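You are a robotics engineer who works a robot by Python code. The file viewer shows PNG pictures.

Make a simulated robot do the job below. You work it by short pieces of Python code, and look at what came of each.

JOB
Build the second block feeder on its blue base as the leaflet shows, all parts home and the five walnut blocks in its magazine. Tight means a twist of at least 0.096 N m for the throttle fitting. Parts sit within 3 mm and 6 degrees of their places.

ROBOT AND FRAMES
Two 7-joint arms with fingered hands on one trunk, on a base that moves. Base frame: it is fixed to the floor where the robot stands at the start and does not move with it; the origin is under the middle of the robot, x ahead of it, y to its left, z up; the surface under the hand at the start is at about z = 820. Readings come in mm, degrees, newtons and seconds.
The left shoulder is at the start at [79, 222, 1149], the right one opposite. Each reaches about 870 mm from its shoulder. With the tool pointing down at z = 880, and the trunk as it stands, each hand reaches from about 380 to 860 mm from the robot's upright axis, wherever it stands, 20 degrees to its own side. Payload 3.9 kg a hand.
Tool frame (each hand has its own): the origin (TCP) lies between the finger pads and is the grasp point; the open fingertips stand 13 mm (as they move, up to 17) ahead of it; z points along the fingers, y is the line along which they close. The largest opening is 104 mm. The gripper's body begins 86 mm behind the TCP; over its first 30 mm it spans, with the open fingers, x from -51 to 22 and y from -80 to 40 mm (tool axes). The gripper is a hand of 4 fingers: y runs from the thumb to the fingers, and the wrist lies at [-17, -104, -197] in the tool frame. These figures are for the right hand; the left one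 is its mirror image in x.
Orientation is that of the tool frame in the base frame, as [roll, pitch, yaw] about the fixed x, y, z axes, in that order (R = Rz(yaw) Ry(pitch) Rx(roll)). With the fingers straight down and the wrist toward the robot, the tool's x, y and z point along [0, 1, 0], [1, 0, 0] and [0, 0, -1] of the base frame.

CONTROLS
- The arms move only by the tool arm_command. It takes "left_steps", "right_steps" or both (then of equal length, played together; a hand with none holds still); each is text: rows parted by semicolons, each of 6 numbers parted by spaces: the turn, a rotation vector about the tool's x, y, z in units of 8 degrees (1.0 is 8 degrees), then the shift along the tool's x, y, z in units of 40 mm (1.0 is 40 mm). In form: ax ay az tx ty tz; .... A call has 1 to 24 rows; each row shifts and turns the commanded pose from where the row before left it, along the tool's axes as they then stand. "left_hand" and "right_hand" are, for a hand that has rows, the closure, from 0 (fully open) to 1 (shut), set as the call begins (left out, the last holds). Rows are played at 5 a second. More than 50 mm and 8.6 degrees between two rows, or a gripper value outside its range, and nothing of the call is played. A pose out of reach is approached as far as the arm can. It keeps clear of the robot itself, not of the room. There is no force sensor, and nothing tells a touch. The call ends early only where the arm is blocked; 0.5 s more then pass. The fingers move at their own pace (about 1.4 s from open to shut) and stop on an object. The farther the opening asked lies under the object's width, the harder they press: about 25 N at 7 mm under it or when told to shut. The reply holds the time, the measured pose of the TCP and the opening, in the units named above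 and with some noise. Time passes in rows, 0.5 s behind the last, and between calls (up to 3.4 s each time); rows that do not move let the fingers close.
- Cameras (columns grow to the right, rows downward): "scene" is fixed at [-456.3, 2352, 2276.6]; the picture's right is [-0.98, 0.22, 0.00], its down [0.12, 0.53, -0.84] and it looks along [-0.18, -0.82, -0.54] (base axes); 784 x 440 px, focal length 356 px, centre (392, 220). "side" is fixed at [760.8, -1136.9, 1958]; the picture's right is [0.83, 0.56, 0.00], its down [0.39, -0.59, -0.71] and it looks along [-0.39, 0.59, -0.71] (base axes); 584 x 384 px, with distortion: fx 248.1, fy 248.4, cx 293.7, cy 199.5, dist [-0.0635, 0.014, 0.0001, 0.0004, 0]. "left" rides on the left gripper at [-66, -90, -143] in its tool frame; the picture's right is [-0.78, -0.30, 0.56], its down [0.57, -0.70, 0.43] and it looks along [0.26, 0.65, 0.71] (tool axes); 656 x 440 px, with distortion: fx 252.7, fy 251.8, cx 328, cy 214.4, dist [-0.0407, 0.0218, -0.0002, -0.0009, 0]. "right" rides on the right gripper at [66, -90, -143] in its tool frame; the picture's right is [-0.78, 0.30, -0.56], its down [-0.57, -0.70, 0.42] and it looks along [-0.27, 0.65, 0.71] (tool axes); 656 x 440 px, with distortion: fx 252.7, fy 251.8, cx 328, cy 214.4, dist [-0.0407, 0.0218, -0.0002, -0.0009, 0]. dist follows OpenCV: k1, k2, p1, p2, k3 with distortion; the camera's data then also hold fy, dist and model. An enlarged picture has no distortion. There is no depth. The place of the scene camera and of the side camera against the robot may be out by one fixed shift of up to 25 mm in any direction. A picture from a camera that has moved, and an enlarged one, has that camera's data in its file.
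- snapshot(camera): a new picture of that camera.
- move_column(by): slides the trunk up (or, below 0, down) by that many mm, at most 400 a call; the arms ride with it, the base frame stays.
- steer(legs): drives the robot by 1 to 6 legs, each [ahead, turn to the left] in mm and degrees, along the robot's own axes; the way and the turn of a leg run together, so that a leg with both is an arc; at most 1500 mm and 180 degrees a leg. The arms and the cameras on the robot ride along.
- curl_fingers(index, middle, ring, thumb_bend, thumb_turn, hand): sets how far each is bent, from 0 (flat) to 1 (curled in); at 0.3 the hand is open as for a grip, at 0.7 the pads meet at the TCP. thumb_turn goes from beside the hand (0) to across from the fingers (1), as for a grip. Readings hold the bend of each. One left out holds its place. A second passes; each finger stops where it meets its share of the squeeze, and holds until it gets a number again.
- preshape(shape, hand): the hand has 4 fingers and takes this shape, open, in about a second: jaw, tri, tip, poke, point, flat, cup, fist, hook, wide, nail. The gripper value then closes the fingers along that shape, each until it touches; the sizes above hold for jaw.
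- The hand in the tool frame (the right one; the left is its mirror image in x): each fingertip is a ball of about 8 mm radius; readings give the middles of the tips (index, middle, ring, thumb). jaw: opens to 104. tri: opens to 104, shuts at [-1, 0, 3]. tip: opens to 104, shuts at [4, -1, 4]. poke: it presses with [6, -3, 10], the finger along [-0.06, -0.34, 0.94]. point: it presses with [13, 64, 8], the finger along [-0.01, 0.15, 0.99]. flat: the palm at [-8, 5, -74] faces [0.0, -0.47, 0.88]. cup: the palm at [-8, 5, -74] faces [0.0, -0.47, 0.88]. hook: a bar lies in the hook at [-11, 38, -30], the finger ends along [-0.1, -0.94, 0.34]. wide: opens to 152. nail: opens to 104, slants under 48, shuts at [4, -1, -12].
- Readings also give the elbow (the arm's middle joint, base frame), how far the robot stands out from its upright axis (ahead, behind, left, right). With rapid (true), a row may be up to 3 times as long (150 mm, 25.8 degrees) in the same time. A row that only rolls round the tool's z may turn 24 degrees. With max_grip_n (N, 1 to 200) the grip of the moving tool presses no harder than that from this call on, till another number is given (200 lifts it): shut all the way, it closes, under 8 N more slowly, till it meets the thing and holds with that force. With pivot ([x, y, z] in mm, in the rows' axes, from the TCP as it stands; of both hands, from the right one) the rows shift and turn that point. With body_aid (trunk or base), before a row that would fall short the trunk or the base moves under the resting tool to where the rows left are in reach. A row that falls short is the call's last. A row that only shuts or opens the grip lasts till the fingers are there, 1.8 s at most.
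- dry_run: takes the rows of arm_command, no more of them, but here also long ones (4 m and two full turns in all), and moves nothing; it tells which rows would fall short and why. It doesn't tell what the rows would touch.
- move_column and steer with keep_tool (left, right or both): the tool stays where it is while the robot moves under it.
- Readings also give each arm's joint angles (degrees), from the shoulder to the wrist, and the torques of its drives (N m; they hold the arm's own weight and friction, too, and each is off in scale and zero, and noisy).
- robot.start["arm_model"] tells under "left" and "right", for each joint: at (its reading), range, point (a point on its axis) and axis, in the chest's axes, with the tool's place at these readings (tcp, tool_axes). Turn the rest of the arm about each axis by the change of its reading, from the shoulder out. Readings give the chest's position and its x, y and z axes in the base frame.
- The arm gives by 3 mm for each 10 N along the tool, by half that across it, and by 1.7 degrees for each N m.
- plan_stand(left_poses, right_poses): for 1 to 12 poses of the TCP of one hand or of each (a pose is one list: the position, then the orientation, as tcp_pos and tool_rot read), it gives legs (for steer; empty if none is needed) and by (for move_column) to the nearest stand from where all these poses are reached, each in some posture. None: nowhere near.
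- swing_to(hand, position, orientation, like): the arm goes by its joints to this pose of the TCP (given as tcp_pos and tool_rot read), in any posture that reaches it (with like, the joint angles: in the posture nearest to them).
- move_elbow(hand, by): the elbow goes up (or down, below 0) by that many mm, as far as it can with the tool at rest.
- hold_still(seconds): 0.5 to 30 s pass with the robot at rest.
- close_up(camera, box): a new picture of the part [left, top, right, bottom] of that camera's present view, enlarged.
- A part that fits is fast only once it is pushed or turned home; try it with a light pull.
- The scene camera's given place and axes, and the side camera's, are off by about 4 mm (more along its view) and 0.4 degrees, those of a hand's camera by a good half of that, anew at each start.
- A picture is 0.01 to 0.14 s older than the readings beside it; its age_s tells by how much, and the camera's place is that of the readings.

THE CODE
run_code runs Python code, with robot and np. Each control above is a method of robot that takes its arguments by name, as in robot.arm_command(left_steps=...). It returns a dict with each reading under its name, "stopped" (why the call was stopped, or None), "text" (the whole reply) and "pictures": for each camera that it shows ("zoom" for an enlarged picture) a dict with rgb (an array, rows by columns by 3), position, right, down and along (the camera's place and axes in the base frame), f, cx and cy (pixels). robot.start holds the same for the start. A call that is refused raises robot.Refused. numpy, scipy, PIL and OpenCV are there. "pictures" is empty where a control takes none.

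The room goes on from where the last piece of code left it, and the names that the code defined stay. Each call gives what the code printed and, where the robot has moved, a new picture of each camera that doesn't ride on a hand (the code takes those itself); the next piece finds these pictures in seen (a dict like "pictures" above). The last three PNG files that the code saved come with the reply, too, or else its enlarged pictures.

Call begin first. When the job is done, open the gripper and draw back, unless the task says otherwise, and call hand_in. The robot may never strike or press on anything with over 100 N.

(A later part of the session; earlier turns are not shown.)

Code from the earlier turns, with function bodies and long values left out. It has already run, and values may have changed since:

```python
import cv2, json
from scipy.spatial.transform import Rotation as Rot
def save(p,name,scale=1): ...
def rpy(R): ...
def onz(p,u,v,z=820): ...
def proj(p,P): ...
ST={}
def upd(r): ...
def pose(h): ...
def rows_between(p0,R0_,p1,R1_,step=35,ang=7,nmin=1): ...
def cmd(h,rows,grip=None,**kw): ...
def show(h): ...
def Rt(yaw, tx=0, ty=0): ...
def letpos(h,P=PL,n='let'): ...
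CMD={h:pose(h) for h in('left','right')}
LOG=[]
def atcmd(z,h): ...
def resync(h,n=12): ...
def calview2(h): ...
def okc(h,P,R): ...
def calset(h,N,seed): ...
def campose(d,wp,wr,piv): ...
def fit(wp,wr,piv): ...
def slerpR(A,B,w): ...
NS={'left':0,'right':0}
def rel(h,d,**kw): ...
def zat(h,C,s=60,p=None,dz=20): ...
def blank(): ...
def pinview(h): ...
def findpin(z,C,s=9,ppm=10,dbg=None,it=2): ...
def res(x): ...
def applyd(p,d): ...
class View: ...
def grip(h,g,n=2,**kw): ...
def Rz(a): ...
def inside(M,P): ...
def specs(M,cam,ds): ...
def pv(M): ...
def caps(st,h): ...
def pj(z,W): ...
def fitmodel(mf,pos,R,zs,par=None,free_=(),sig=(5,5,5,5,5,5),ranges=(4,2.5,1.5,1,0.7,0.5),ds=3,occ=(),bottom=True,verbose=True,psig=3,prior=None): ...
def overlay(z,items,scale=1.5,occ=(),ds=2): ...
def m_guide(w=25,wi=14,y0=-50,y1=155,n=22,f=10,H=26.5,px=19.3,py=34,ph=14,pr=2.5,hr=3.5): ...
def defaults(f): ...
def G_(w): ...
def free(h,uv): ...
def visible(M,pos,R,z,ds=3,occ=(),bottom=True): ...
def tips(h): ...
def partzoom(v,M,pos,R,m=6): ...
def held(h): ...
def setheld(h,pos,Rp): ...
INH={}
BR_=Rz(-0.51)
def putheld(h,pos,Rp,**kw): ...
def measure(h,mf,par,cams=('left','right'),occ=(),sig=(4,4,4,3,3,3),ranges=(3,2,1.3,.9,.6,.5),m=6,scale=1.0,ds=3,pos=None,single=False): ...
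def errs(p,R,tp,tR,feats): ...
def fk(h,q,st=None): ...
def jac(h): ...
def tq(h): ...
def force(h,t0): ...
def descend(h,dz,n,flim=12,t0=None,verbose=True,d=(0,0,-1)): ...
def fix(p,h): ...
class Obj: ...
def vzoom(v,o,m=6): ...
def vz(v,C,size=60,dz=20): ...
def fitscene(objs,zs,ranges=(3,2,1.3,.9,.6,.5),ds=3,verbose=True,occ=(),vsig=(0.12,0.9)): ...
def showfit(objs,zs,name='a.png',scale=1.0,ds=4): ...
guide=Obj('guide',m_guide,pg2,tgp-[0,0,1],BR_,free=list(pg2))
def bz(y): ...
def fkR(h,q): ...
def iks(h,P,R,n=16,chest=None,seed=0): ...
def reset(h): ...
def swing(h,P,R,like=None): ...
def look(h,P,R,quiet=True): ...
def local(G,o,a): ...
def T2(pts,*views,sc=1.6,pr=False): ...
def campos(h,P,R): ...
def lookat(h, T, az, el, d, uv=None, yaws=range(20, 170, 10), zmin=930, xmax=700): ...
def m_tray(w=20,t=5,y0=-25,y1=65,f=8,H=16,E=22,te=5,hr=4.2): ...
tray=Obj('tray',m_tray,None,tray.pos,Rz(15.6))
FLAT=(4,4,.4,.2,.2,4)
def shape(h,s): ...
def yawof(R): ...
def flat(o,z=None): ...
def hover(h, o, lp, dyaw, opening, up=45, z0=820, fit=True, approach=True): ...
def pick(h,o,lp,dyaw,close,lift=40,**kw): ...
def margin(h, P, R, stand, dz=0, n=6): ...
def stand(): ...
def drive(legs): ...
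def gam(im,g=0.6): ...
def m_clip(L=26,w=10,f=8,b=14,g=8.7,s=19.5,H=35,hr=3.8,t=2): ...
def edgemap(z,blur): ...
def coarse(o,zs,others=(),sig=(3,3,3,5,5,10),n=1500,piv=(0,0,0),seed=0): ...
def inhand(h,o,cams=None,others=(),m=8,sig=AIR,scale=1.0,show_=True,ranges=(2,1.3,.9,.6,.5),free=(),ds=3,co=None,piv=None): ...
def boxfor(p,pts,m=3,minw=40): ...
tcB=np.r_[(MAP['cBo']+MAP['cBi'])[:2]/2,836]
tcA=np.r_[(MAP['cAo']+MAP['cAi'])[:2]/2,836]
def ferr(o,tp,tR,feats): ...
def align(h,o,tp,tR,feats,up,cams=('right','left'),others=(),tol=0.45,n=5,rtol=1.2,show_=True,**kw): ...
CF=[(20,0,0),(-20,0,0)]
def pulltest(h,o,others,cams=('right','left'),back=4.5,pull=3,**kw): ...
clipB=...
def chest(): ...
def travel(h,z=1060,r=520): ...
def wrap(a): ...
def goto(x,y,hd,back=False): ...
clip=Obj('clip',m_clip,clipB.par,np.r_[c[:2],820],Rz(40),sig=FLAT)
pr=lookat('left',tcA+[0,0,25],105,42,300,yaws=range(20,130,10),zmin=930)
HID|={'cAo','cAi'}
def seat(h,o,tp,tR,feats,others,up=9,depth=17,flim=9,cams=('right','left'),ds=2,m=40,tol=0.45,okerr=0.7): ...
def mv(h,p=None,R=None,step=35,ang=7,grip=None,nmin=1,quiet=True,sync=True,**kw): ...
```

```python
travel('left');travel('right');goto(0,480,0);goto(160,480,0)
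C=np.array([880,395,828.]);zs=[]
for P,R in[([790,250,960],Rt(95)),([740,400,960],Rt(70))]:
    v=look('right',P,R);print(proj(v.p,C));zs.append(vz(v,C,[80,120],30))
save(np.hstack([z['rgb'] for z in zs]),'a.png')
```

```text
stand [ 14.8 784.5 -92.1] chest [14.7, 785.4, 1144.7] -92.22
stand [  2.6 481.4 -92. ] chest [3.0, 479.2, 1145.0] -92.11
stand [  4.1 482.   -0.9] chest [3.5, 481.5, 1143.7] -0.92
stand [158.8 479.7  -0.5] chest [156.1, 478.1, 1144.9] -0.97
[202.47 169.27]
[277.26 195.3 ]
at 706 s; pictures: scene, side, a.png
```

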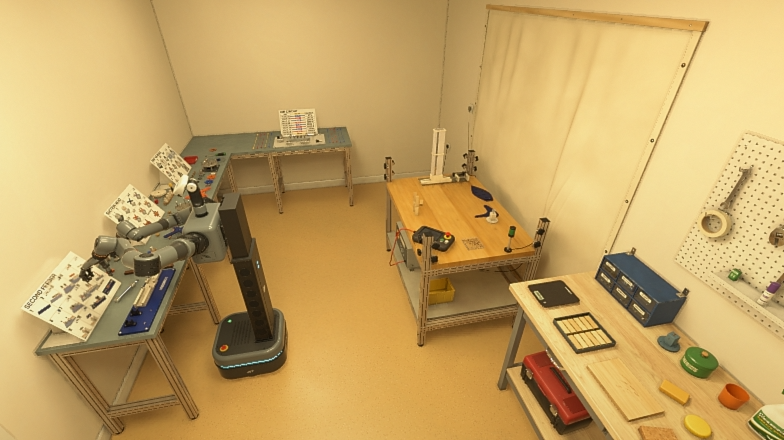

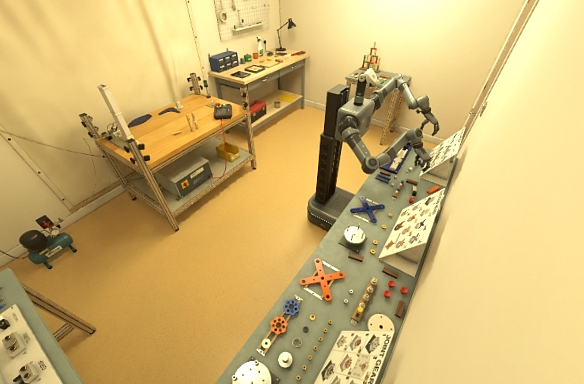

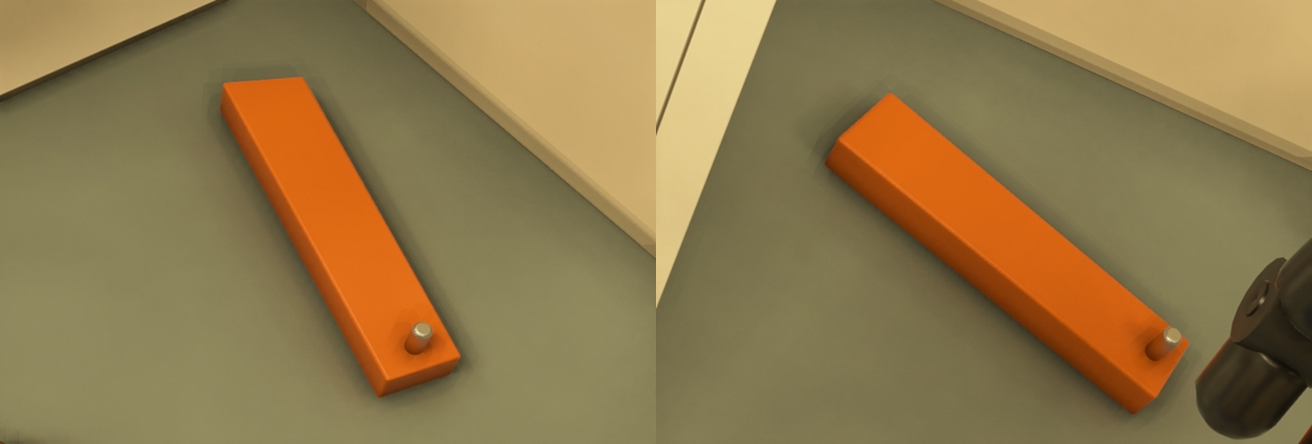

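```python
G=T2({'a':(224,84,840-656,141),'b':(303,77,890-656,93),'c':(385,381,1153-656,400),'d':(460,355,1188-656,343),'ab':(222,110,826-656,162),'pin':(421,329,1172-656,334)},zs[0],zs[1],sc=1)
local(G,'a','c')
print('wall',onz(zs[0],655,256),onz(zs[0],354,0),'stand',onz(zs[0],0,99),onz(zs[0],225,0))
def m_push(w=12.5,L=112,H=13,pp=8,pr=2.5,ph=12):
    return [('b',-w,w,pp-L,pp,0,H),('c',0,0,pr,H,H+ph)]
d=G['c']-G['a']
push=Obj('push',m_push,None,np.r_[G['pin'][:2],820],Rz(np.degrees(np.arctan2(-d[0],d[1]))),sig=(3,3,.5,.3,.3,3),free=list(defaults(m_push)))
z2=fitscene([push],zs);showfit([push],z2)
```

```text
L 109.6 yaw 154.24 [884.16 449.67 837.03]
   a [  0.   0. 837.]
   b [-24.4  -0.8 836.7]
   c [ -0.  109.6 836.4]
   d [-24.6 109.2 837. ]
   ab [ -0.9  -0.5 824.1]
   pin [-12.5 101.4 848.8]
wall [963.78 314.48 820.  ] [964.61 463.49 820.  ] stand [843.46 484.8  820.  ] [924.51 483.79 820.  ]
  push [853.23 351.82 820.2 ] rpy [  0.05   0.07 154.51] ['154/172', '145/161'] sd [0.9  0.79 0.49 0.22 0.22 0.15] {'w': 12.4, 'L': 112.0, 'H': 12.6, 'pp': 7.9, 'pr': 3.0, 'ph': 11.5}
at 706 s; pictures: a.png
```

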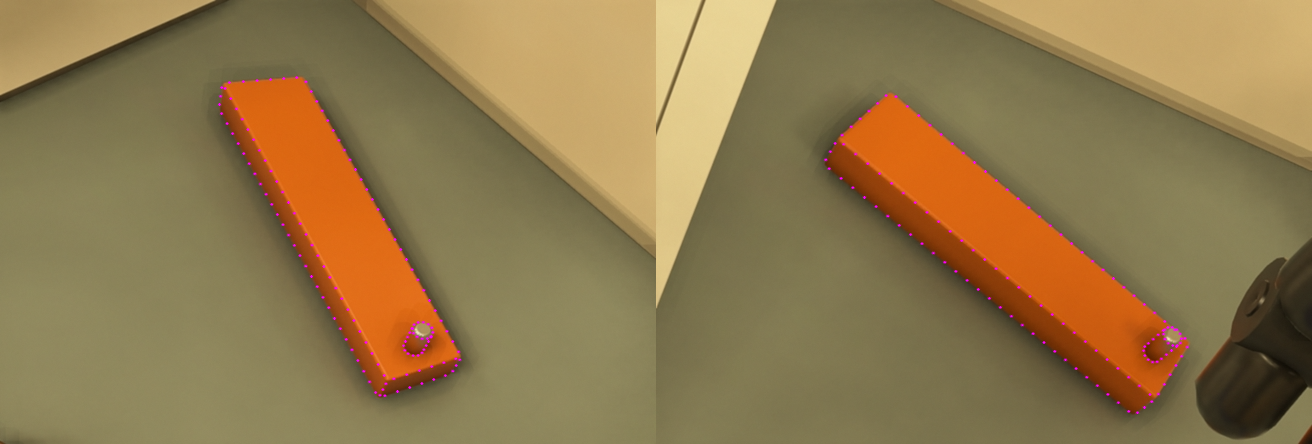

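```python
flat(push,820);push.par.update(w=12.45,L=112,H=12.8,pp=8,pr=3,ph=12)
def handpts(h,opening=50):
    s=1 if h=='right' else -1;o=opening/2+8;P=[]
    for x in(-45,18):
        P+=[[x,o+9,12],[x,o+24,-12],[x,o*.75+38,-35],[x,52,-80]]
    for x in(-11,11): P+=[[x,-o-9,12],[x,-o-20,-18],[x*1.5,-o*.55-42,-48]]
    P+=[[x,y,z] for x in(-51,22) for y in(-80,40) for z in(-86,-116)]
    P+=[[66+a,-90+b,-143+c] for a in(-28,28) for b in(-28,28) for c in(-28,24)]
    P+=[[-17+a,-104+b,-197+c] for a in(-42,42) for b in(-42,42) for c in(-42,42)]
    P=np.array(P,float);P[:,0]*=s;return P
def clear(h,P,R,opening=50):
    W=handpts(h,opening)@R.T+P;out={}
    for nm,(y0,y1) in dict(leafL=(474,908),leafS=(-332,95)).items():
        dpl=((752+(W[:,2]-820)*0.563)-W[:,0])*0.87;dy=np.maximum(y0-W[:,1],W[:,1]-y1);dz=W[:,2]-1095
        d=np.where((dpl<0)&(dy<0)&(dz<0),np.maximum(dpl,np.maximum(dy,dz)),np.sqrt(np.maximum(dpl,0)**2+np.maximum(dy,0)**2+np.maximum(dz,0)**2))
        out[nm]=(round(d.min()),int(d.argmin()))
    out['wall']=(round(961-W[:,0].max()),int(W[:,0].argmax()));return out
for h in('left','right'):
    for ly in(-48,-35,-22): print(h,ly,clear(h,push.w([0,ly,13.5]),Rt(64.5),45))
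mv('right',[640,230,1030],Rt(90))
P=push.w([0,-33,13.5]);print(robot.plan_stand(left_poses=[list(map(float,np.r_[P,rpy(Rt(64.5))]))])['text'])
for st in[(158,479,0),(158,479,-20),(200,470,-20)]: print(st,margin('left',P,Rt(64.5),st,0,12))
```

```text
left -48 {'leafL': (-2, 14), 'leafS': (246, 29), 'wall': (13, 2)}
left -35 {'leafL': (10, 14), 'leafS': (235, 29), 'wall': (18, 2)}
left -22 {'leafL': (22, 14), 'leafS': (225, 29), 'wall': (24, 2)}
right -48 {'leafL': (-28, 29), 'leafS': (233, 2), 'wall': (24, 6)}
right -35 {'leafL': (-21, 29), 'leafS': (222, 2), 'wall': (30, 6)}
right -22 {'leafL': (-9, 29), 'leafS': (210, 2), 'wall': (36, 6)}
legs: [[0.0, -45.0], [106.1, 0.0], [0.0, 45.0]]
by: 0.0
(158, 479, 0) (40, [90, 17, -105, 60, 74, -35, 54])
(158, 479, -20) (55, [68, 53, -82, 89, 48, -48, 63])
(200, 470, -20) (47, [41, 43, -47, 97, 32, -67, 49])
at 708 s; pictures: scene, side
```

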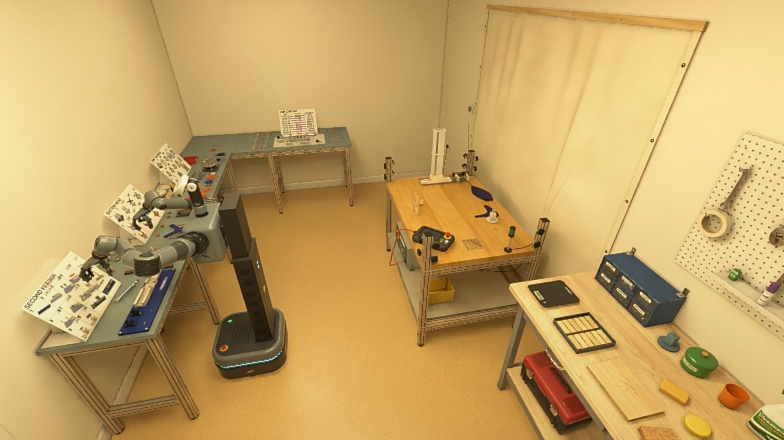

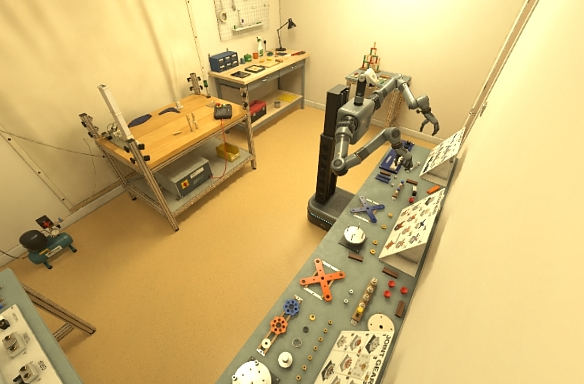

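```python
drive([[0,-19]]);shape('left','tri')
mv('left',[700,450,1010],Rt(66),grip=G_(44))
P=push.w([0,-30,13.5]);print(okc('left',P,Rt(64.5)),clear('left',P,Rt(64.5),44))
mv('left',[800,380,960],Rt(64.5))
hover('left',push,[0,-30,13.5],-90,44,up=40,approach=False);show('left')
```

```text
stand [157.  481.3 -20.2] chest [158.6, 478.3, 1143.3] -20.16
True {'leafL': (15, 14), 'leafS': (231, 29), 'wall': (21, 2)}
  push [851.99 353.05 819.98] rpy [ -0.     0.03 154.46] ['82/101'] sd [1.   0.97 0.38 0.18 0.19 0.24] 
moved [-1.24  1.23  0.  ] view corr [-0.    0.   -0.    0.06 -0.06  0.11]
left [866.8, 378.5, 872.5] [179.8, -0.2, 64.4] w 43.8 q [89.5, 55.6, -106.7, 92.7, 57.8, -39.1, 73.2] t 715.8
at 716 s; pictures: scene, side, a.png
```

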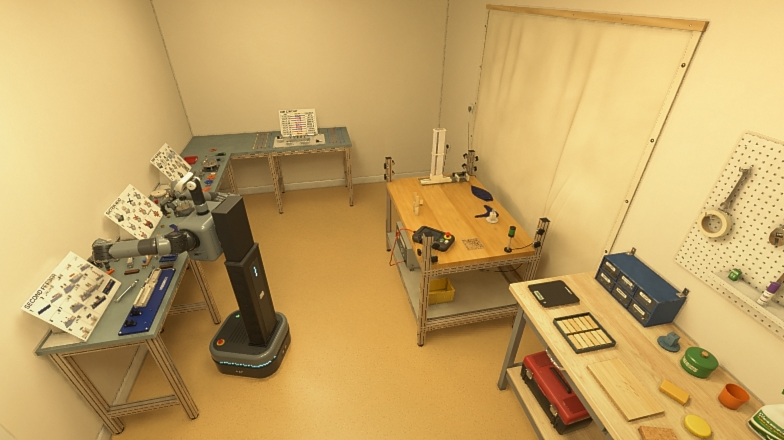

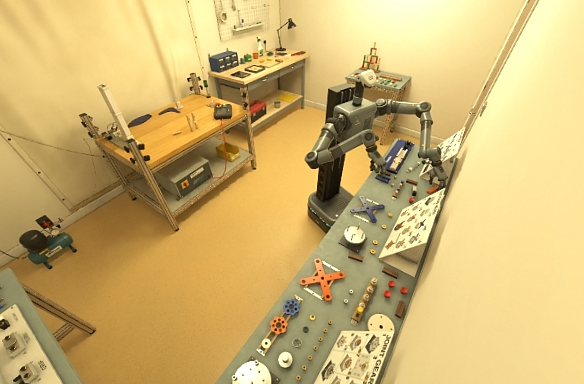

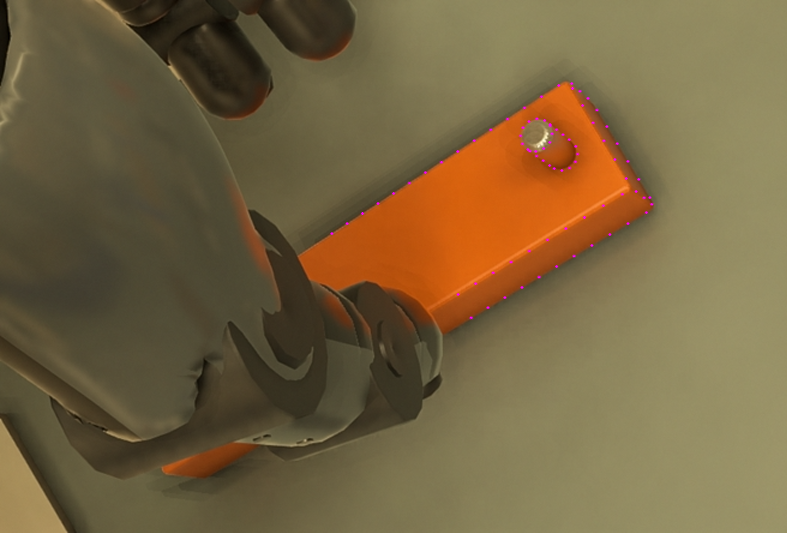

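```python
pick('left',push,[0,-30,13],-90,17,lift=30)
inhand('left',push,ds=2,m=15,co=(2,2,2,4,4,4));print(INH['left'][0],rpy(Rt(-90)@INH['left'][1]))
```

```text
F down [-1.18  0.96  1.39] err [ 0.78  0.48 -1.2 ]
left w 21.5 [[-8.2, 18.2, 4.8], [10.9, 18.0, 2.5], [30.1, -5.9, -63.8], [0.8, -17.9, 1.8]] tq [19.27, 4.48, 7.89, -2.3, -1.03, 0.24, 0.19]
left w 21.7 [[-8.2, 18.2, 4.8], [11.1, 18.6, 3.3], [30.0, -4.4, -63.7], [1.0, -18.2, 1.9]] tq [19.43, 3.77, 8.12, -2.61, -1.01, 0.22, 0.18]
  coarse [ 0.33 -1.59 -0.82 -0.22  1.46  0.65]
  push [851.8  351.49 850.4 ] rpy [  1.01  -2.89 154.72] ['114/125'] sd [0.98 0.94 1.03 0.41 0.39 0.31] 
[-31.62   0.37  12.53] [ 1.02 -2.86  0.26]
at 721 s; pictures: scene, side, a.png
```

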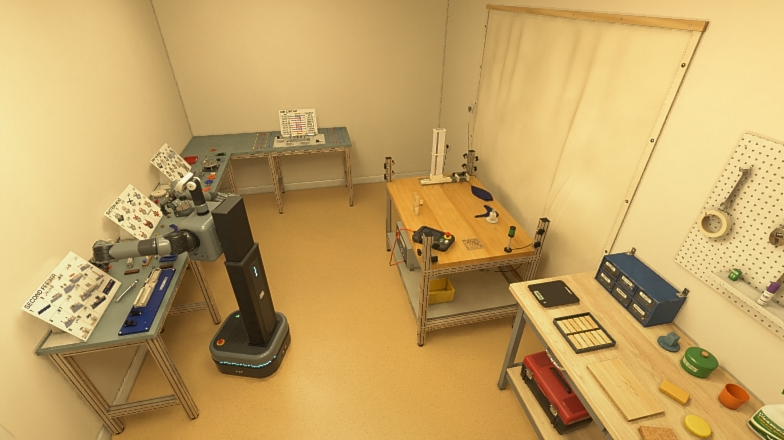

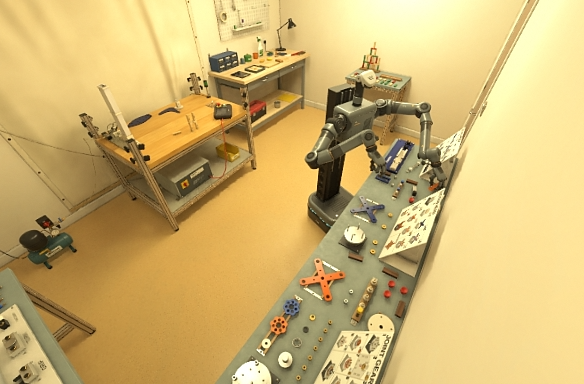

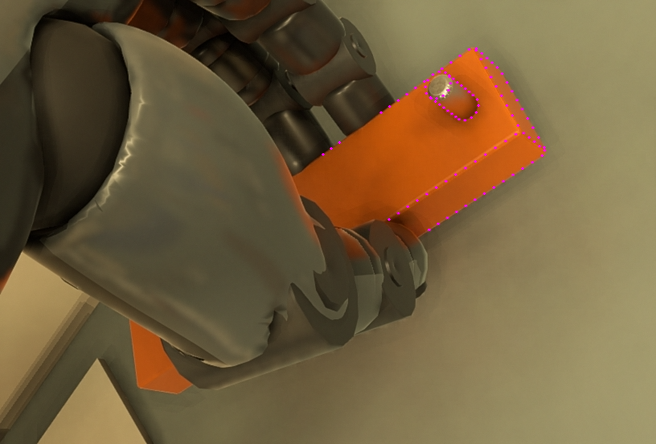

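```python
mv('left',[820,370,930],step=25);mv('left',[720,400,1010]);travel('left');travel('right')
drive([[-140,0]]);goto(20,660,0)
tR=Rz(62);tp=np.array([682,790,820.])-tR@[0,-48,0]
R=tR@INH['left'][1].T;P=tp-R@INH['left'][0];print(P,rpy(R),okc('left',P+[0,0,60],R),okc.t[:200],clear('left',P,R,44))
```

```text
stand [ 26.  523.5 -20.5] chest [30.3, 526.0, 1143.7] -20.19
stand [ 24.7 526.1  94.2] chest [28.4, 526.2, 1145.7] 94.32
stand [ 19.9 661.4  94.1] chest [17.4, 661.3, 1144.3] 94.32
stand [ 15.5 663.    0.2] chest [17.6, 661.7, 1144.3] -0.01
[667.74 798.54 833.07] [177.14  -1.04 -28.26] True every row is in reach
left fingertips at the last pose, as now bent (base frame): [[652.0, 786.0, 890.0], [669.0, 777.0, 890.0], [696.0, 791.0, 956.0], [676.0, 812.0, 889.0]] {'leafL': (46, 31), 'leafS': (637, 2), 'wall': (170, 30)}
at 740 s; pictures: scene, side
```

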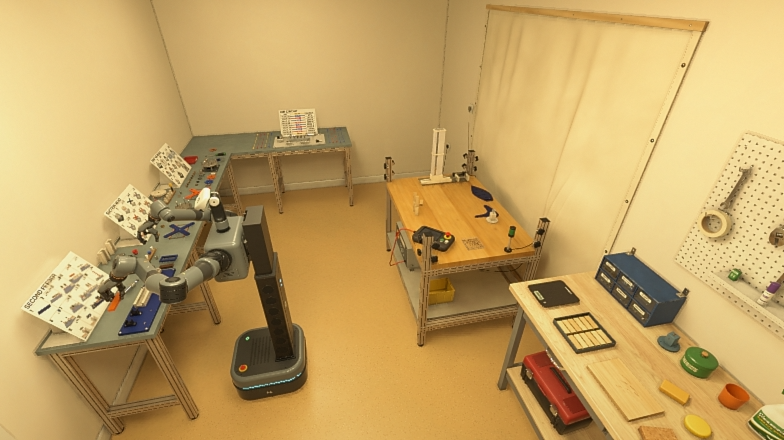

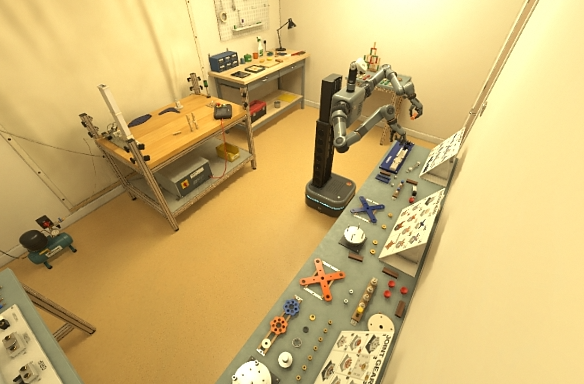

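```python
def touchdown(h,maxd,flim=2.5,step=1.2):
    t0=None;log=[]
    for i in range(int(maxd/step)):
        rel(h,[0,0,-step],sync=False,nmin=2)
        if i<2: t0=tq(h)
        F=force(h,t0);log.append((round(float(CMD[h][0][2]),1),round(float(LOG[-1][1][2]),1),round(float(F[2]),1)))
        if -F[2]>flim: break
    print('z,lag,Fz',log[-5:]);return t0
putheld('left',tp+[-30,0,150],tR);putheld('left',tp+[0,0,40],tR,step=25)
inhand('left',push,ds=2,m=15,co=(1,1,1,2,2,2),show_=False)
putheld('left',tp+[0,0,6],tR,step=10);touchdown('left',10)
grip('left',G_(45),2);rel('left',[0,0,50],step=15)
push.pos=tp.copy();push.R=tR.copy();push.sig=np.array(FLAT,float)
v=View('left');z=[vzoom(v,push,20)];z=fitscene([push],z);showfit([push],z);flat(push,820)
mv('left',[620,880,1020],Rt(20));mv('left',[540,960,1060],Rt(70));show('left')
```

```text
coarse [ 0.14 -0.59 -0.03 -1.36  2.11  0.01]
  push [639.25 811.92 862.  ] rpy [ 1.81  1.04 61.58] ['105/121'] sd [0.29 0.45 0.7  0.38 0.37 0.29] 
z,lag,Fz [(837.1, 0.5, 0.0), (835.9, 0.6, 0.0), (834.7, -0.2, -0.1), (833.5, 1.5, -1.5), (832.3, 2.5, -3.4)]
left loc ['vA', 'vB', 'L0', 'L1'] [-0.21  0.09  0.02 -1.42 -0.74  0.72] rms 0.04
  push [639.55 811.9  819.8 ] rpy [ 0.03 -0.01 62.29] ['84/106'] sd [0.24 0.25 0.36 0.19 0.18 0.2 ] 
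left [541.2, 960.4, 1060.0] [-180.0, -0.2, 69.8] w 44.2 q [101.0, 109.6, -92.5, 129.9, 94.7, -51.4, 23.1] t 757.7
at 758 s; pictures: scene, side, a.png
```

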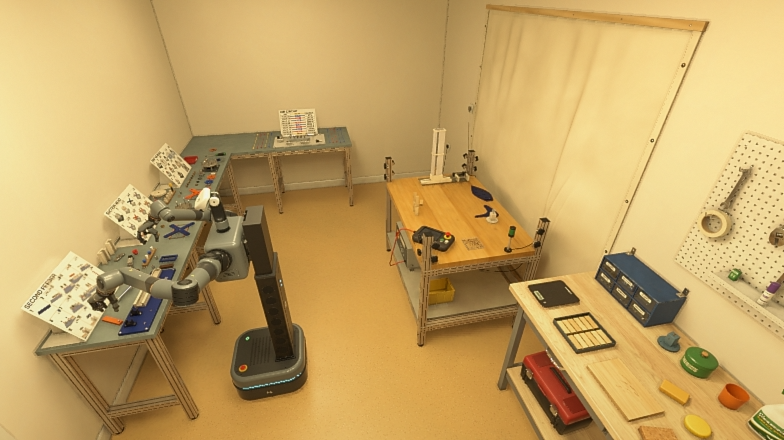

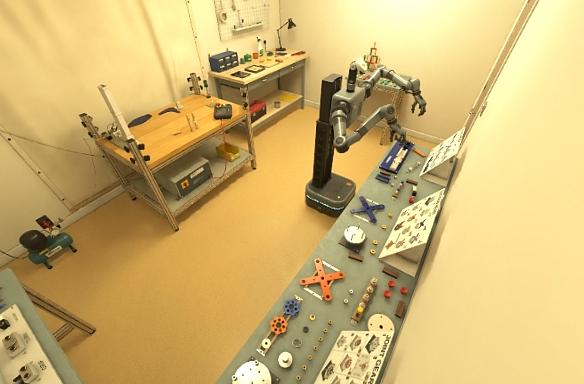

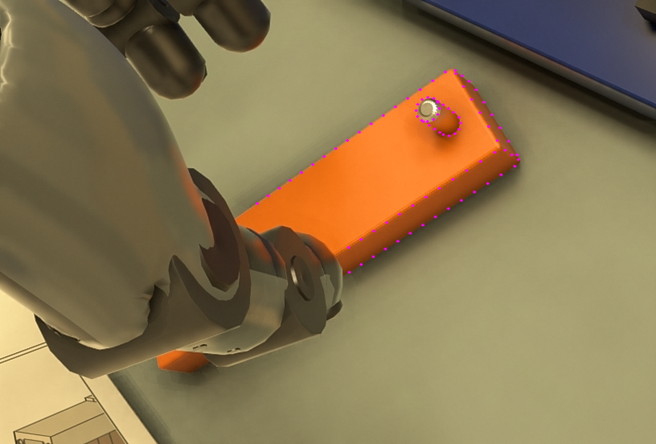

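```python
lp=[0,-50,13]
print(clear('right',push.w(lp),Rt(152.3),44))
mv('right',[620,700,1000],Rt(140),grip=G_(44))
if hover('right',push,lp,90,44,up=40):
    pick('right',push,lp,90,17,lift=60)
    mv('right',[640,720,960],Rt(125))
    gR=guide.R.copy();gR=Rz(yawof(gR));tpn=guide.w([0,50+1,10.4])
    putheld('right',tpn+[0,0,70],gR)
    pr=lookat('left',tpn+[0,0,30],105,45,300,yaws=range(20,130,10),zmin=950);print(pr and (pr[0],rpy(pr[1])))
    if pr: mv('left',*pr)
    putheld('right',tpn+[0,0,36],gR,step=12)
    inhand('right',push,('right','left'),[guide,tray],m=25,co=(2,2,2,3,3,3));print(INH['right'][0],rpy(Rt(90)@INH['right'][1]))
```

```text
{'leafL': (9, 0), 'leafS': (559, 31), 'wall': (209, 2)}
  push [637.82 812.13 820.05] rpy [-0.07 -0.   62.32] ['110/124'] sd [0.97 0.97 0.37 0.18 0.18 0.19] 
moved [-1.74  0.23  0.  ] view corr [ 0.01  0.02 -0.    0.09 -0.01 -0.25]
F down [ 0.43  0.09 -0.63] err [1.61 1.8  1.9 ]
right w 19.4 [[8.4, 15.6, 3.2], [-10.8, 16.5, 2.7], [-30.3, -7.3, -63.0], [-0.2, -20.0, 3.6]] tq [20.49, 0.65, 6.74, 3.23, -0.8, 1.08, -0.03]
right w 17.6 [[8.2, 15.4, 5.3], [-10.6, 16.4, 3.6], [-30.3, -4.6, -64.8], [0.1, -20.2, 2.7]] tq [21.13, 1.62, 7.88, 3.26, -0.83, 0.96, 0.02]
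(array([623.38, 775.25, 952.14]), array([172.31,   6.41,  39.57]))
  coarse [-1.74 -1.73 -0.51 -0.54  0.25  0.51]
  push [567.7  619.96 880.73] rpy [-1.08 -0.04  0.31] ['96/103', '109/126'] sd [0.1  0.14 0.2  0.13 0.26 0.08] 
  guide (fixed) ['178/194', '149/185']
  tray (fixed) ['0/3', '20/29']
[48.3  -2.37 14.3 ] [-1.08 -0.05  0.61]
at 774 s; pictures: scene, side, a.png
```

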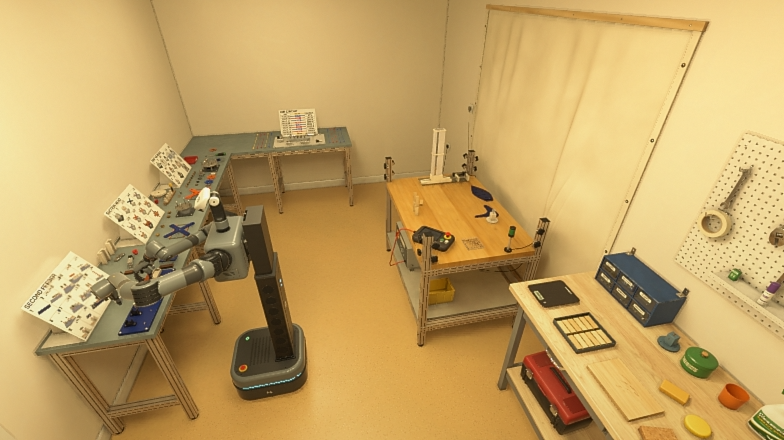

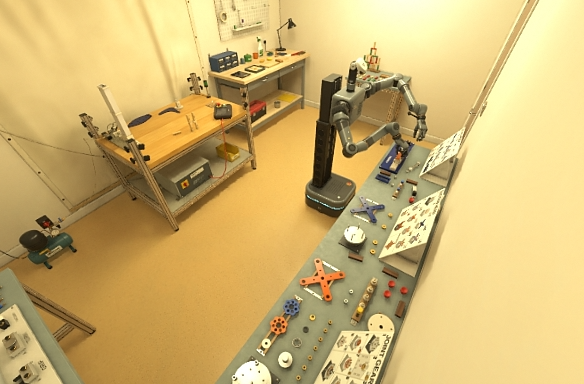

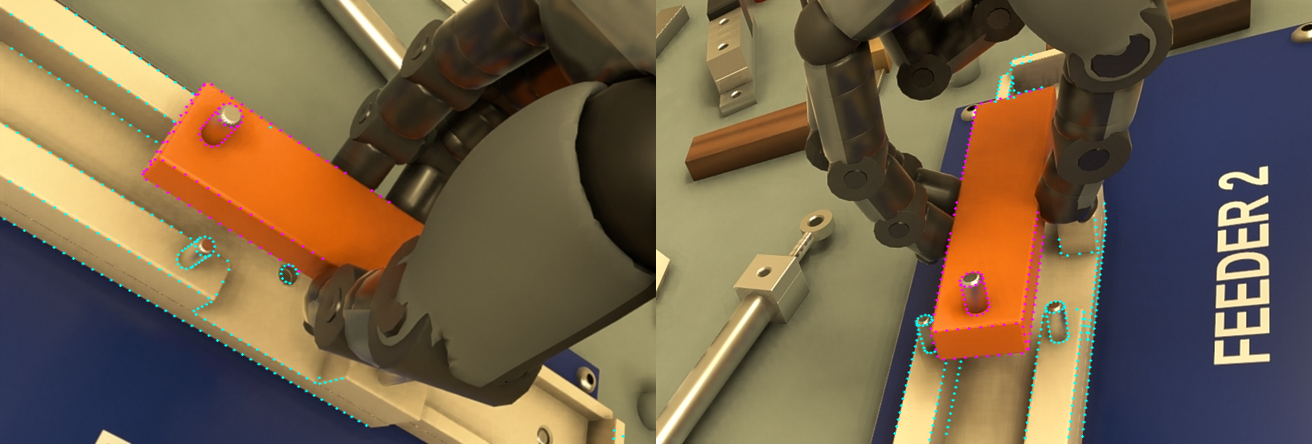

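```python
tpn=guide.w([0,49.5,10.4]);PF=[(0,0,0),(0,-100,0)]
e=align('right',push,tpn,gR,PF,19,others=[guide,tray],m=25,tol=0.6)
if e<0.8:
    t0=touchdown('right',23,flim=3,step=1.5)
    push.pos=tpn+[0,0,0.5];setheld('right',push.pos,push.R)
    inhand('right',push,('right','left'),[guide,tray],m=25,co=(1,1,3,2,2,2));print(ferr(push,tpn,gR,PF))
```

```text
align 0 [[0.63, 0.69, 19.46], [0.39, 0.7, 18.94]] rot [ 0.29 -0.14 -0.14] ['90/102', '108/136']
 align 1 [[-0.49, 0.63, 19.68], [-0.57, 0.63, 18.96]] rot [ 0.41  0.07 -0.05] ['85/100', '105/127']
 align 2 [[0.4, -0.15, 19.0], [0.27, -0.15, 18.55]] rot [ 0.26  0.01 -0.07] ['94/103', '105/130']
z,lag,Fz [(863.2, -1.3, -0.0), (861.7, -1.1, 1.4), (860.2, -1.5, -0.4), (858.7, -0.2, -1.3), (857.2, 1.1, -5.7)]
  coarse [ 0.05 -0.13  0.52 -0.31  0.09 -0.16]
  push [569.98 619.77 846.72] rpy [-0.    0.41 -0.4 ] ['71/85', '72/109'] sd [0.16 0.12 0.18 0.11 0.42 0.1 ] 
  guide (fixed) ['170/192', '234/272']
  tray (fixed) ['25/32']
[[ 0.07 -0.22  0.6 ]
 [-0.09 -0.22  0.61]]
at 787 s; pictures: scene, side, a.png
```

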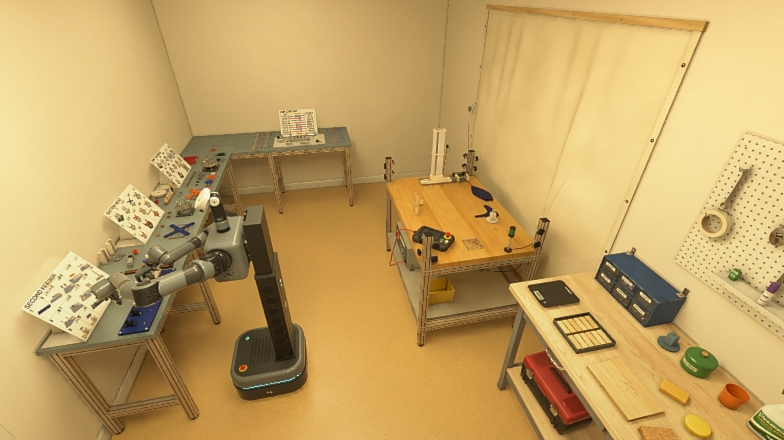

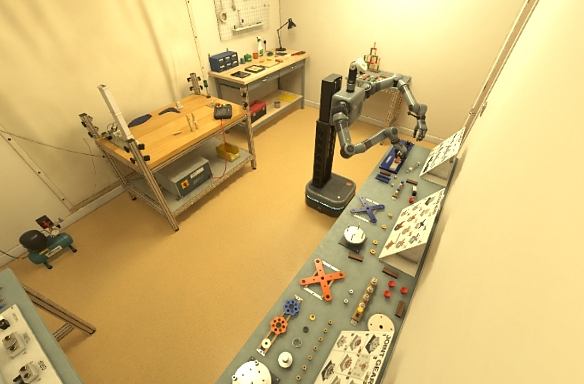

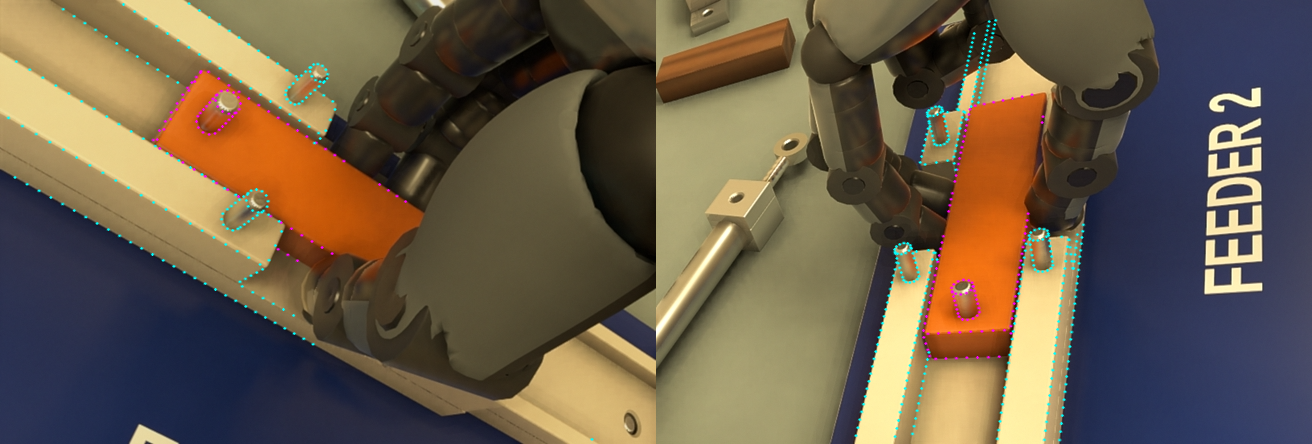

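```python
rel('right',[0,0,1.5],sync=False);grip('right',G_(42),2);rel('right',[0,0,60],step=12)
mv('right',[620,400,990],Rt(90))
mv('left',[640,740,980],Rt(70))
C=np.array([695,565,832.])
vl=View('left');vr=View('right')
zs=[vz(vl,C,[80,190],25),vz(vr,C,[80,190],25)]
save(np.vstack([cv2.resize(z['rgb'],None,fx=1.5,fy=1.5,interpolation=cv2.INTER_CUBIC) for z in zs]),'a.png')
```

```text
left no landmarks
right no landmarks
at 793 s; pictures: scene, side, a.png
```

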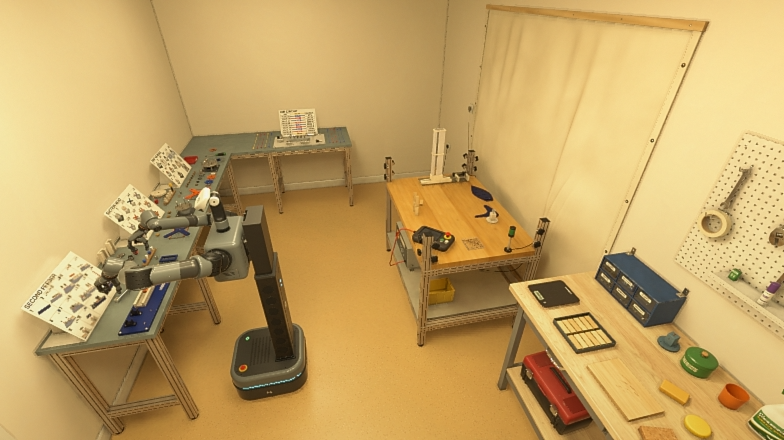

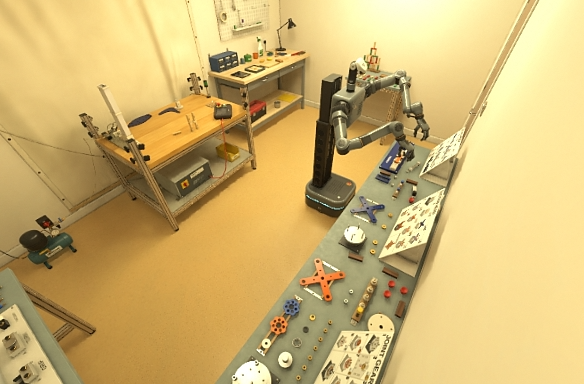

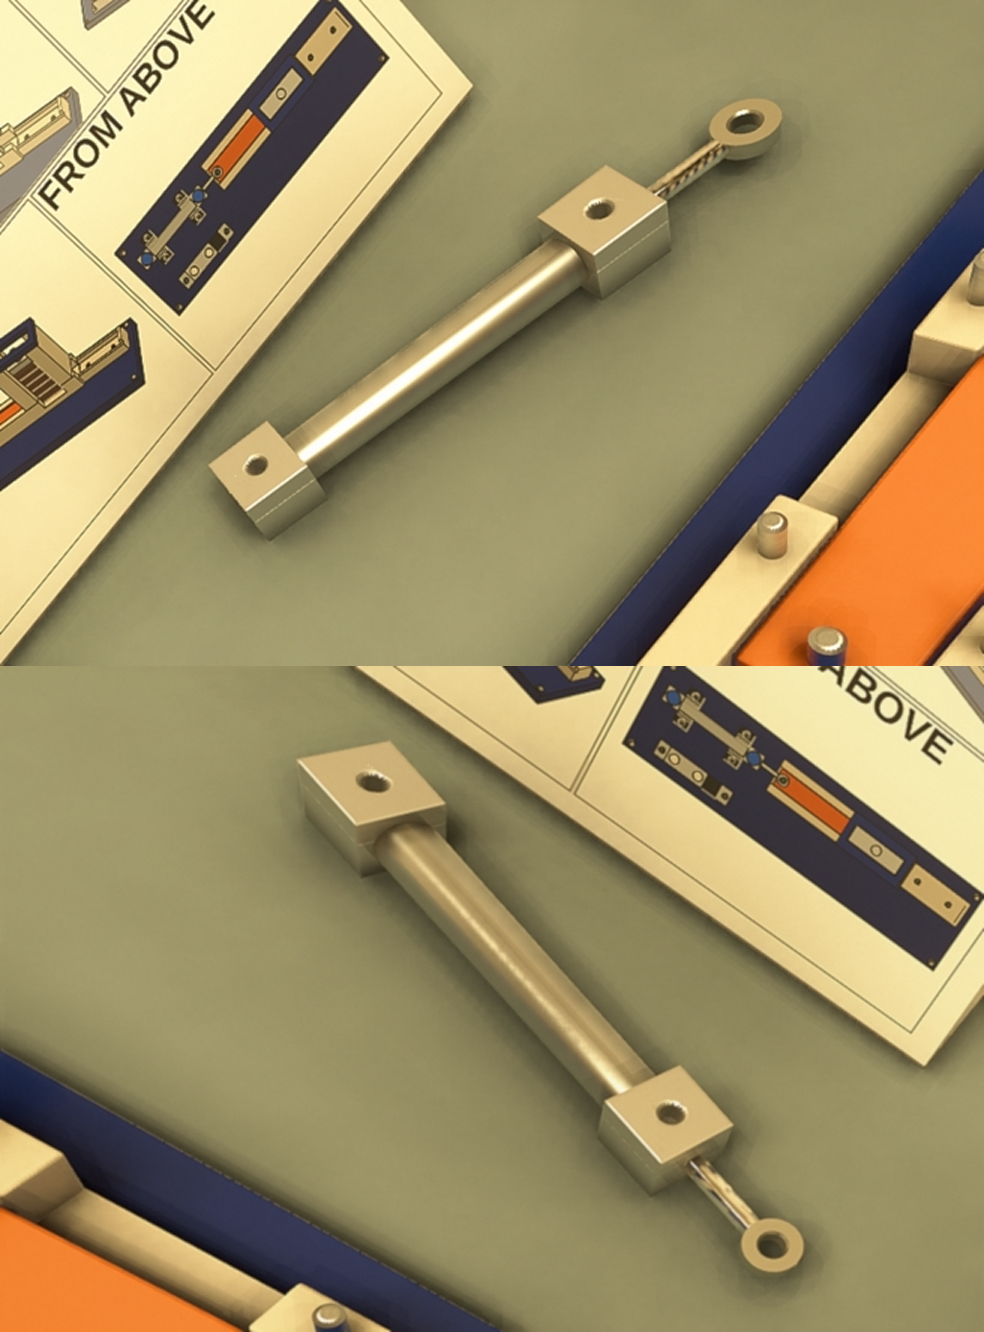

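```python
G=T2({'pA':(256,464,373,781-666),'pB':(599,208,671,1112-666),'eye':(745,121,772,1245-666),'a1':(208,467,389,741-666),'a2':(255,521,297,762-666),'a3':(316,479,357,826-666),'a4':(268,421,445,804-666),'a2b':(269,541,303,811-666),'b1':(537,218,681,1065-666),'b2':(594,253,604,1101-666),'b3':(668,201,659,1163-666),'b4':(607,165,733,1126-666)},zs[0],zs[1],sc=1.5)
local(G,'pB','pA')
def m_cyl(w=11,H=22,a=47,b=69,r=8,zc=11,e=102,er=8,e0=8,e1=14,rr=3,hr=3,eh=4,p=58):
    return [('b',-w,w,a,b,0,H),('b',-w,w,-b,-a,0,H),('y',0,zc,r,-a,a),('y',0,zc,rr,-e+er-.5,-b),('c',0,-e,er,e0,e1),('h',0,-e,eh,e1),('h',0,p,hr,H),('h',0,-p,hr,H)]
d=G['pA']-G['pB']
cyl=Obj('cyl',m_cyl,None,np.r_[(G['pA']+G['pB'])[:2]/2,820],Rz(np.degrees(np.arctan2(-d[0],d[1]))),sig=(3,3,.5,.3,.3,3),free=list(defaults(m_cyl)))
cyl.par['e']=-(cyl.R.T@(G['eye']-cyl.pos))[1]
zg=[vzoom(v,guide,5) for v in(vl,vr)]
push.sig=np.array((1,3,.5,.3,.3,1),float)
z2=fitscene([cyl,guide,push],zs+zg,ds=2);showfit([cyl,guide,push],z2[:2],ds=3)
```

```text
a2 [706.52 651.48 838.85] 1.38
a3 [700.46 631.03 838.01] 1.82
L 116.2 yaw -17.24 [680.21 526.13 842.  ]
   pA [ -0.  116.2 842.2]
   pB [  0.   0. 842.]
   eye [ -0.4 -43.8 833.7]
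   a1 [ 11.2 127.9 840.8]
   a2 [-12.  127.5 838.9]
   a3 [-11.7 106.2 838. ]
   a4 [ 10.7 105.1 841.6]
   a2b [-11.4 127.5 821.1]
   b1 [ 11.4  11.  840.7]
   b2 [-11.3  10.8 842.2]
   b3 [-11.8 -10.9 842.3]
   b4 [ 10.7 -11.3 841.3]
  cyl [696.62 580.95 819.79] rpy [ -0.12  -0.4  -17.46] ['414/464', '406/453', '276/326', '305/456'] sd [0.1  0.07 0.2  0.08 0.15 0.03] {'w': 11.1, 'H': 22.1, 'a': 47.0, 'b': 69.1, 'r': 7.9, 'zc': 11.4, 'e': 101.6, 'er': 8.0, 'e0': 8.3, 'e1': 14.2, 'rr': 3.0, 'hr': 3.1, 'eh': 4.0, 'p': 58.1}
  guide (fixed) ['138/153', '68/75', '677/776', '272/332']
  push [570.08 619.87 846.48] rpy [-0.13  0.49  0.16] ['54/82', '21/21', '166/244', '95/158'] sd [0.06 0.08 0.23 0.15 0.16 0.04]
at 793 s; pictures: a.png
```

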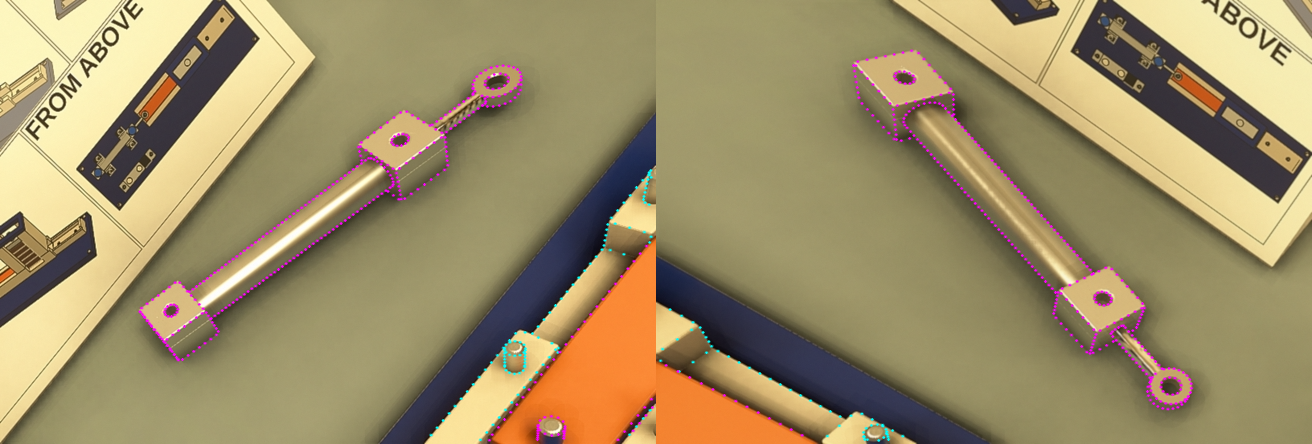

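```python
flat(cyl,820);cyl.par.update(w=11,H=22,a=47,b=69,zc=11,e0=8,e1=14,p=58,r=8)
tcy=np.r_[(tcA+tcB)[:2]/2,852.0];teye=tcy+BR_@[0,-101.6,0];print(teye)
mv('right',[580,450,960],Rt(90,0,-18));shape('right','poke');tips('right')
mv('left',[620,790,990],Rt(45))
v=View('left',loc=False);save(v.z(CMD['right'][0]+[-20,0,10],[130,40],110),'a.png',1.2)
print([np.round(pose('right')[1]@t,1) for t in ST['right_fingertips']])
```

```text
[570.66 714.02 852.  ]
right w 0.2 [[5.9, -7.6, 0.4], [-10.7, -3.1, -41.6], [-30.2, -6.1, -48.8], [17.8, 1.5, -33.4]] tq [11.31, 4.04, 8.43, 3.3, -1.49, 0.69, 0.0]
[array([-10.4,   5.9,  -2.9]), array([-18.1, -10.3,  42.1]), array([-22.5, -29.5,  49.1]), array([-9.8, 17.7, 32.2])]
at 797 s; pictures: scene, side, a.png
```

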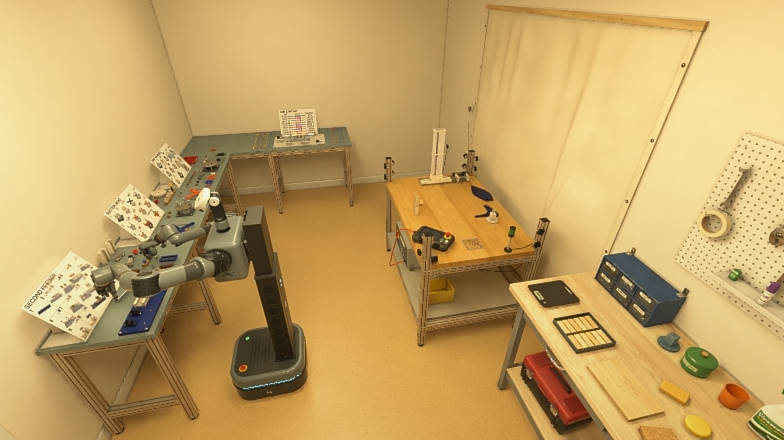

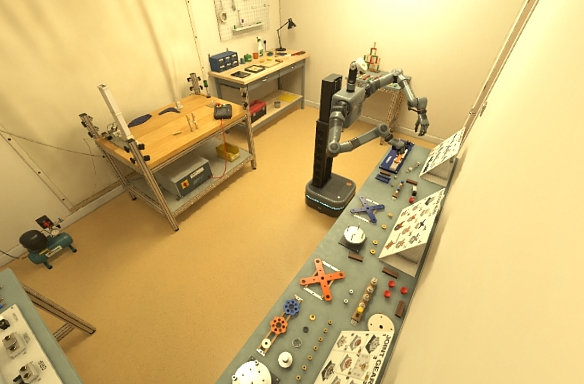

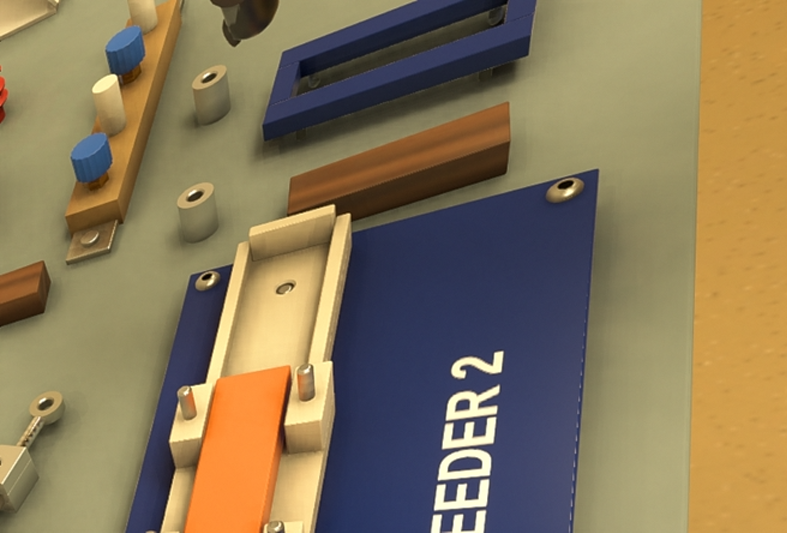

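```python
def tipw(h,i=0): return CMD[h][0]+CMD[h][1]@np.array(ST[h+'_fingertips'][i])
tips('right');off=tipw('right')-CMD['right'][0];print(off)
mv('right',np.array([569.2,497,900])-off,step=20);mv('right',np.array([569.2,497,872])-off,step=10)
v=View('left');z=vz(v,[569,510,865],[70,60],50);z=fitscene([guide,tray,push],[z,vzoom(v,guide)])
im=cv2.resize(z[0]['rgb'],None,fx=1.3,fy=1.3);c=tipw('right');print(c);uv=proj(z[0],c)*1.3;rad=8*z[0]['f']/((c-z[0]['position'])@z[0]['along'])*1.3
cv2.circle(im,(int(uv[0]),int(uv[1])),int(rad),(0,255,255),1);save(im,'a.png');tips('right')
```

```text
right w 0.2 [[5.9, -10.8, -0.4], [-10.3, -4.3, -45.6], [-29.5, -6.2, -53.7], [17.7, 0.5, -33.6]] tq [11.73, 3.88, 8.34, 2.69, -1.57, 0.78, 0.02]
[-10.39   5.9   -2.96]
left loc ['vB', 'L0', 'L1'] [ 0.08  0.06  0.09 -0.89 -0.23 -2.04] rms 0.02
  guide (fixed) ['123/142', '487/573']
  tray (fixed) ['82/91', '24/32']
  push [570.22 619.54 846.25] rpy [-0.04  0.55  0.1 ] ['45/49', '102/151'] sd [0.12 0.31 0.43 0.12 0.22 0.06] 
[569.26 497.1  871.89]
right w 0.2 [[5.9, -10.8, -0.4], [-10.3, -4.3, -45.6], [-29.5, -6.2, -53.7], [17.7, 0.5, -33.6]] tq [10.7, 3.12, 7.86, 4.03, -1.38, 0.62, 0.01]
at 800 s; pictures: scene, side, a.png
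```

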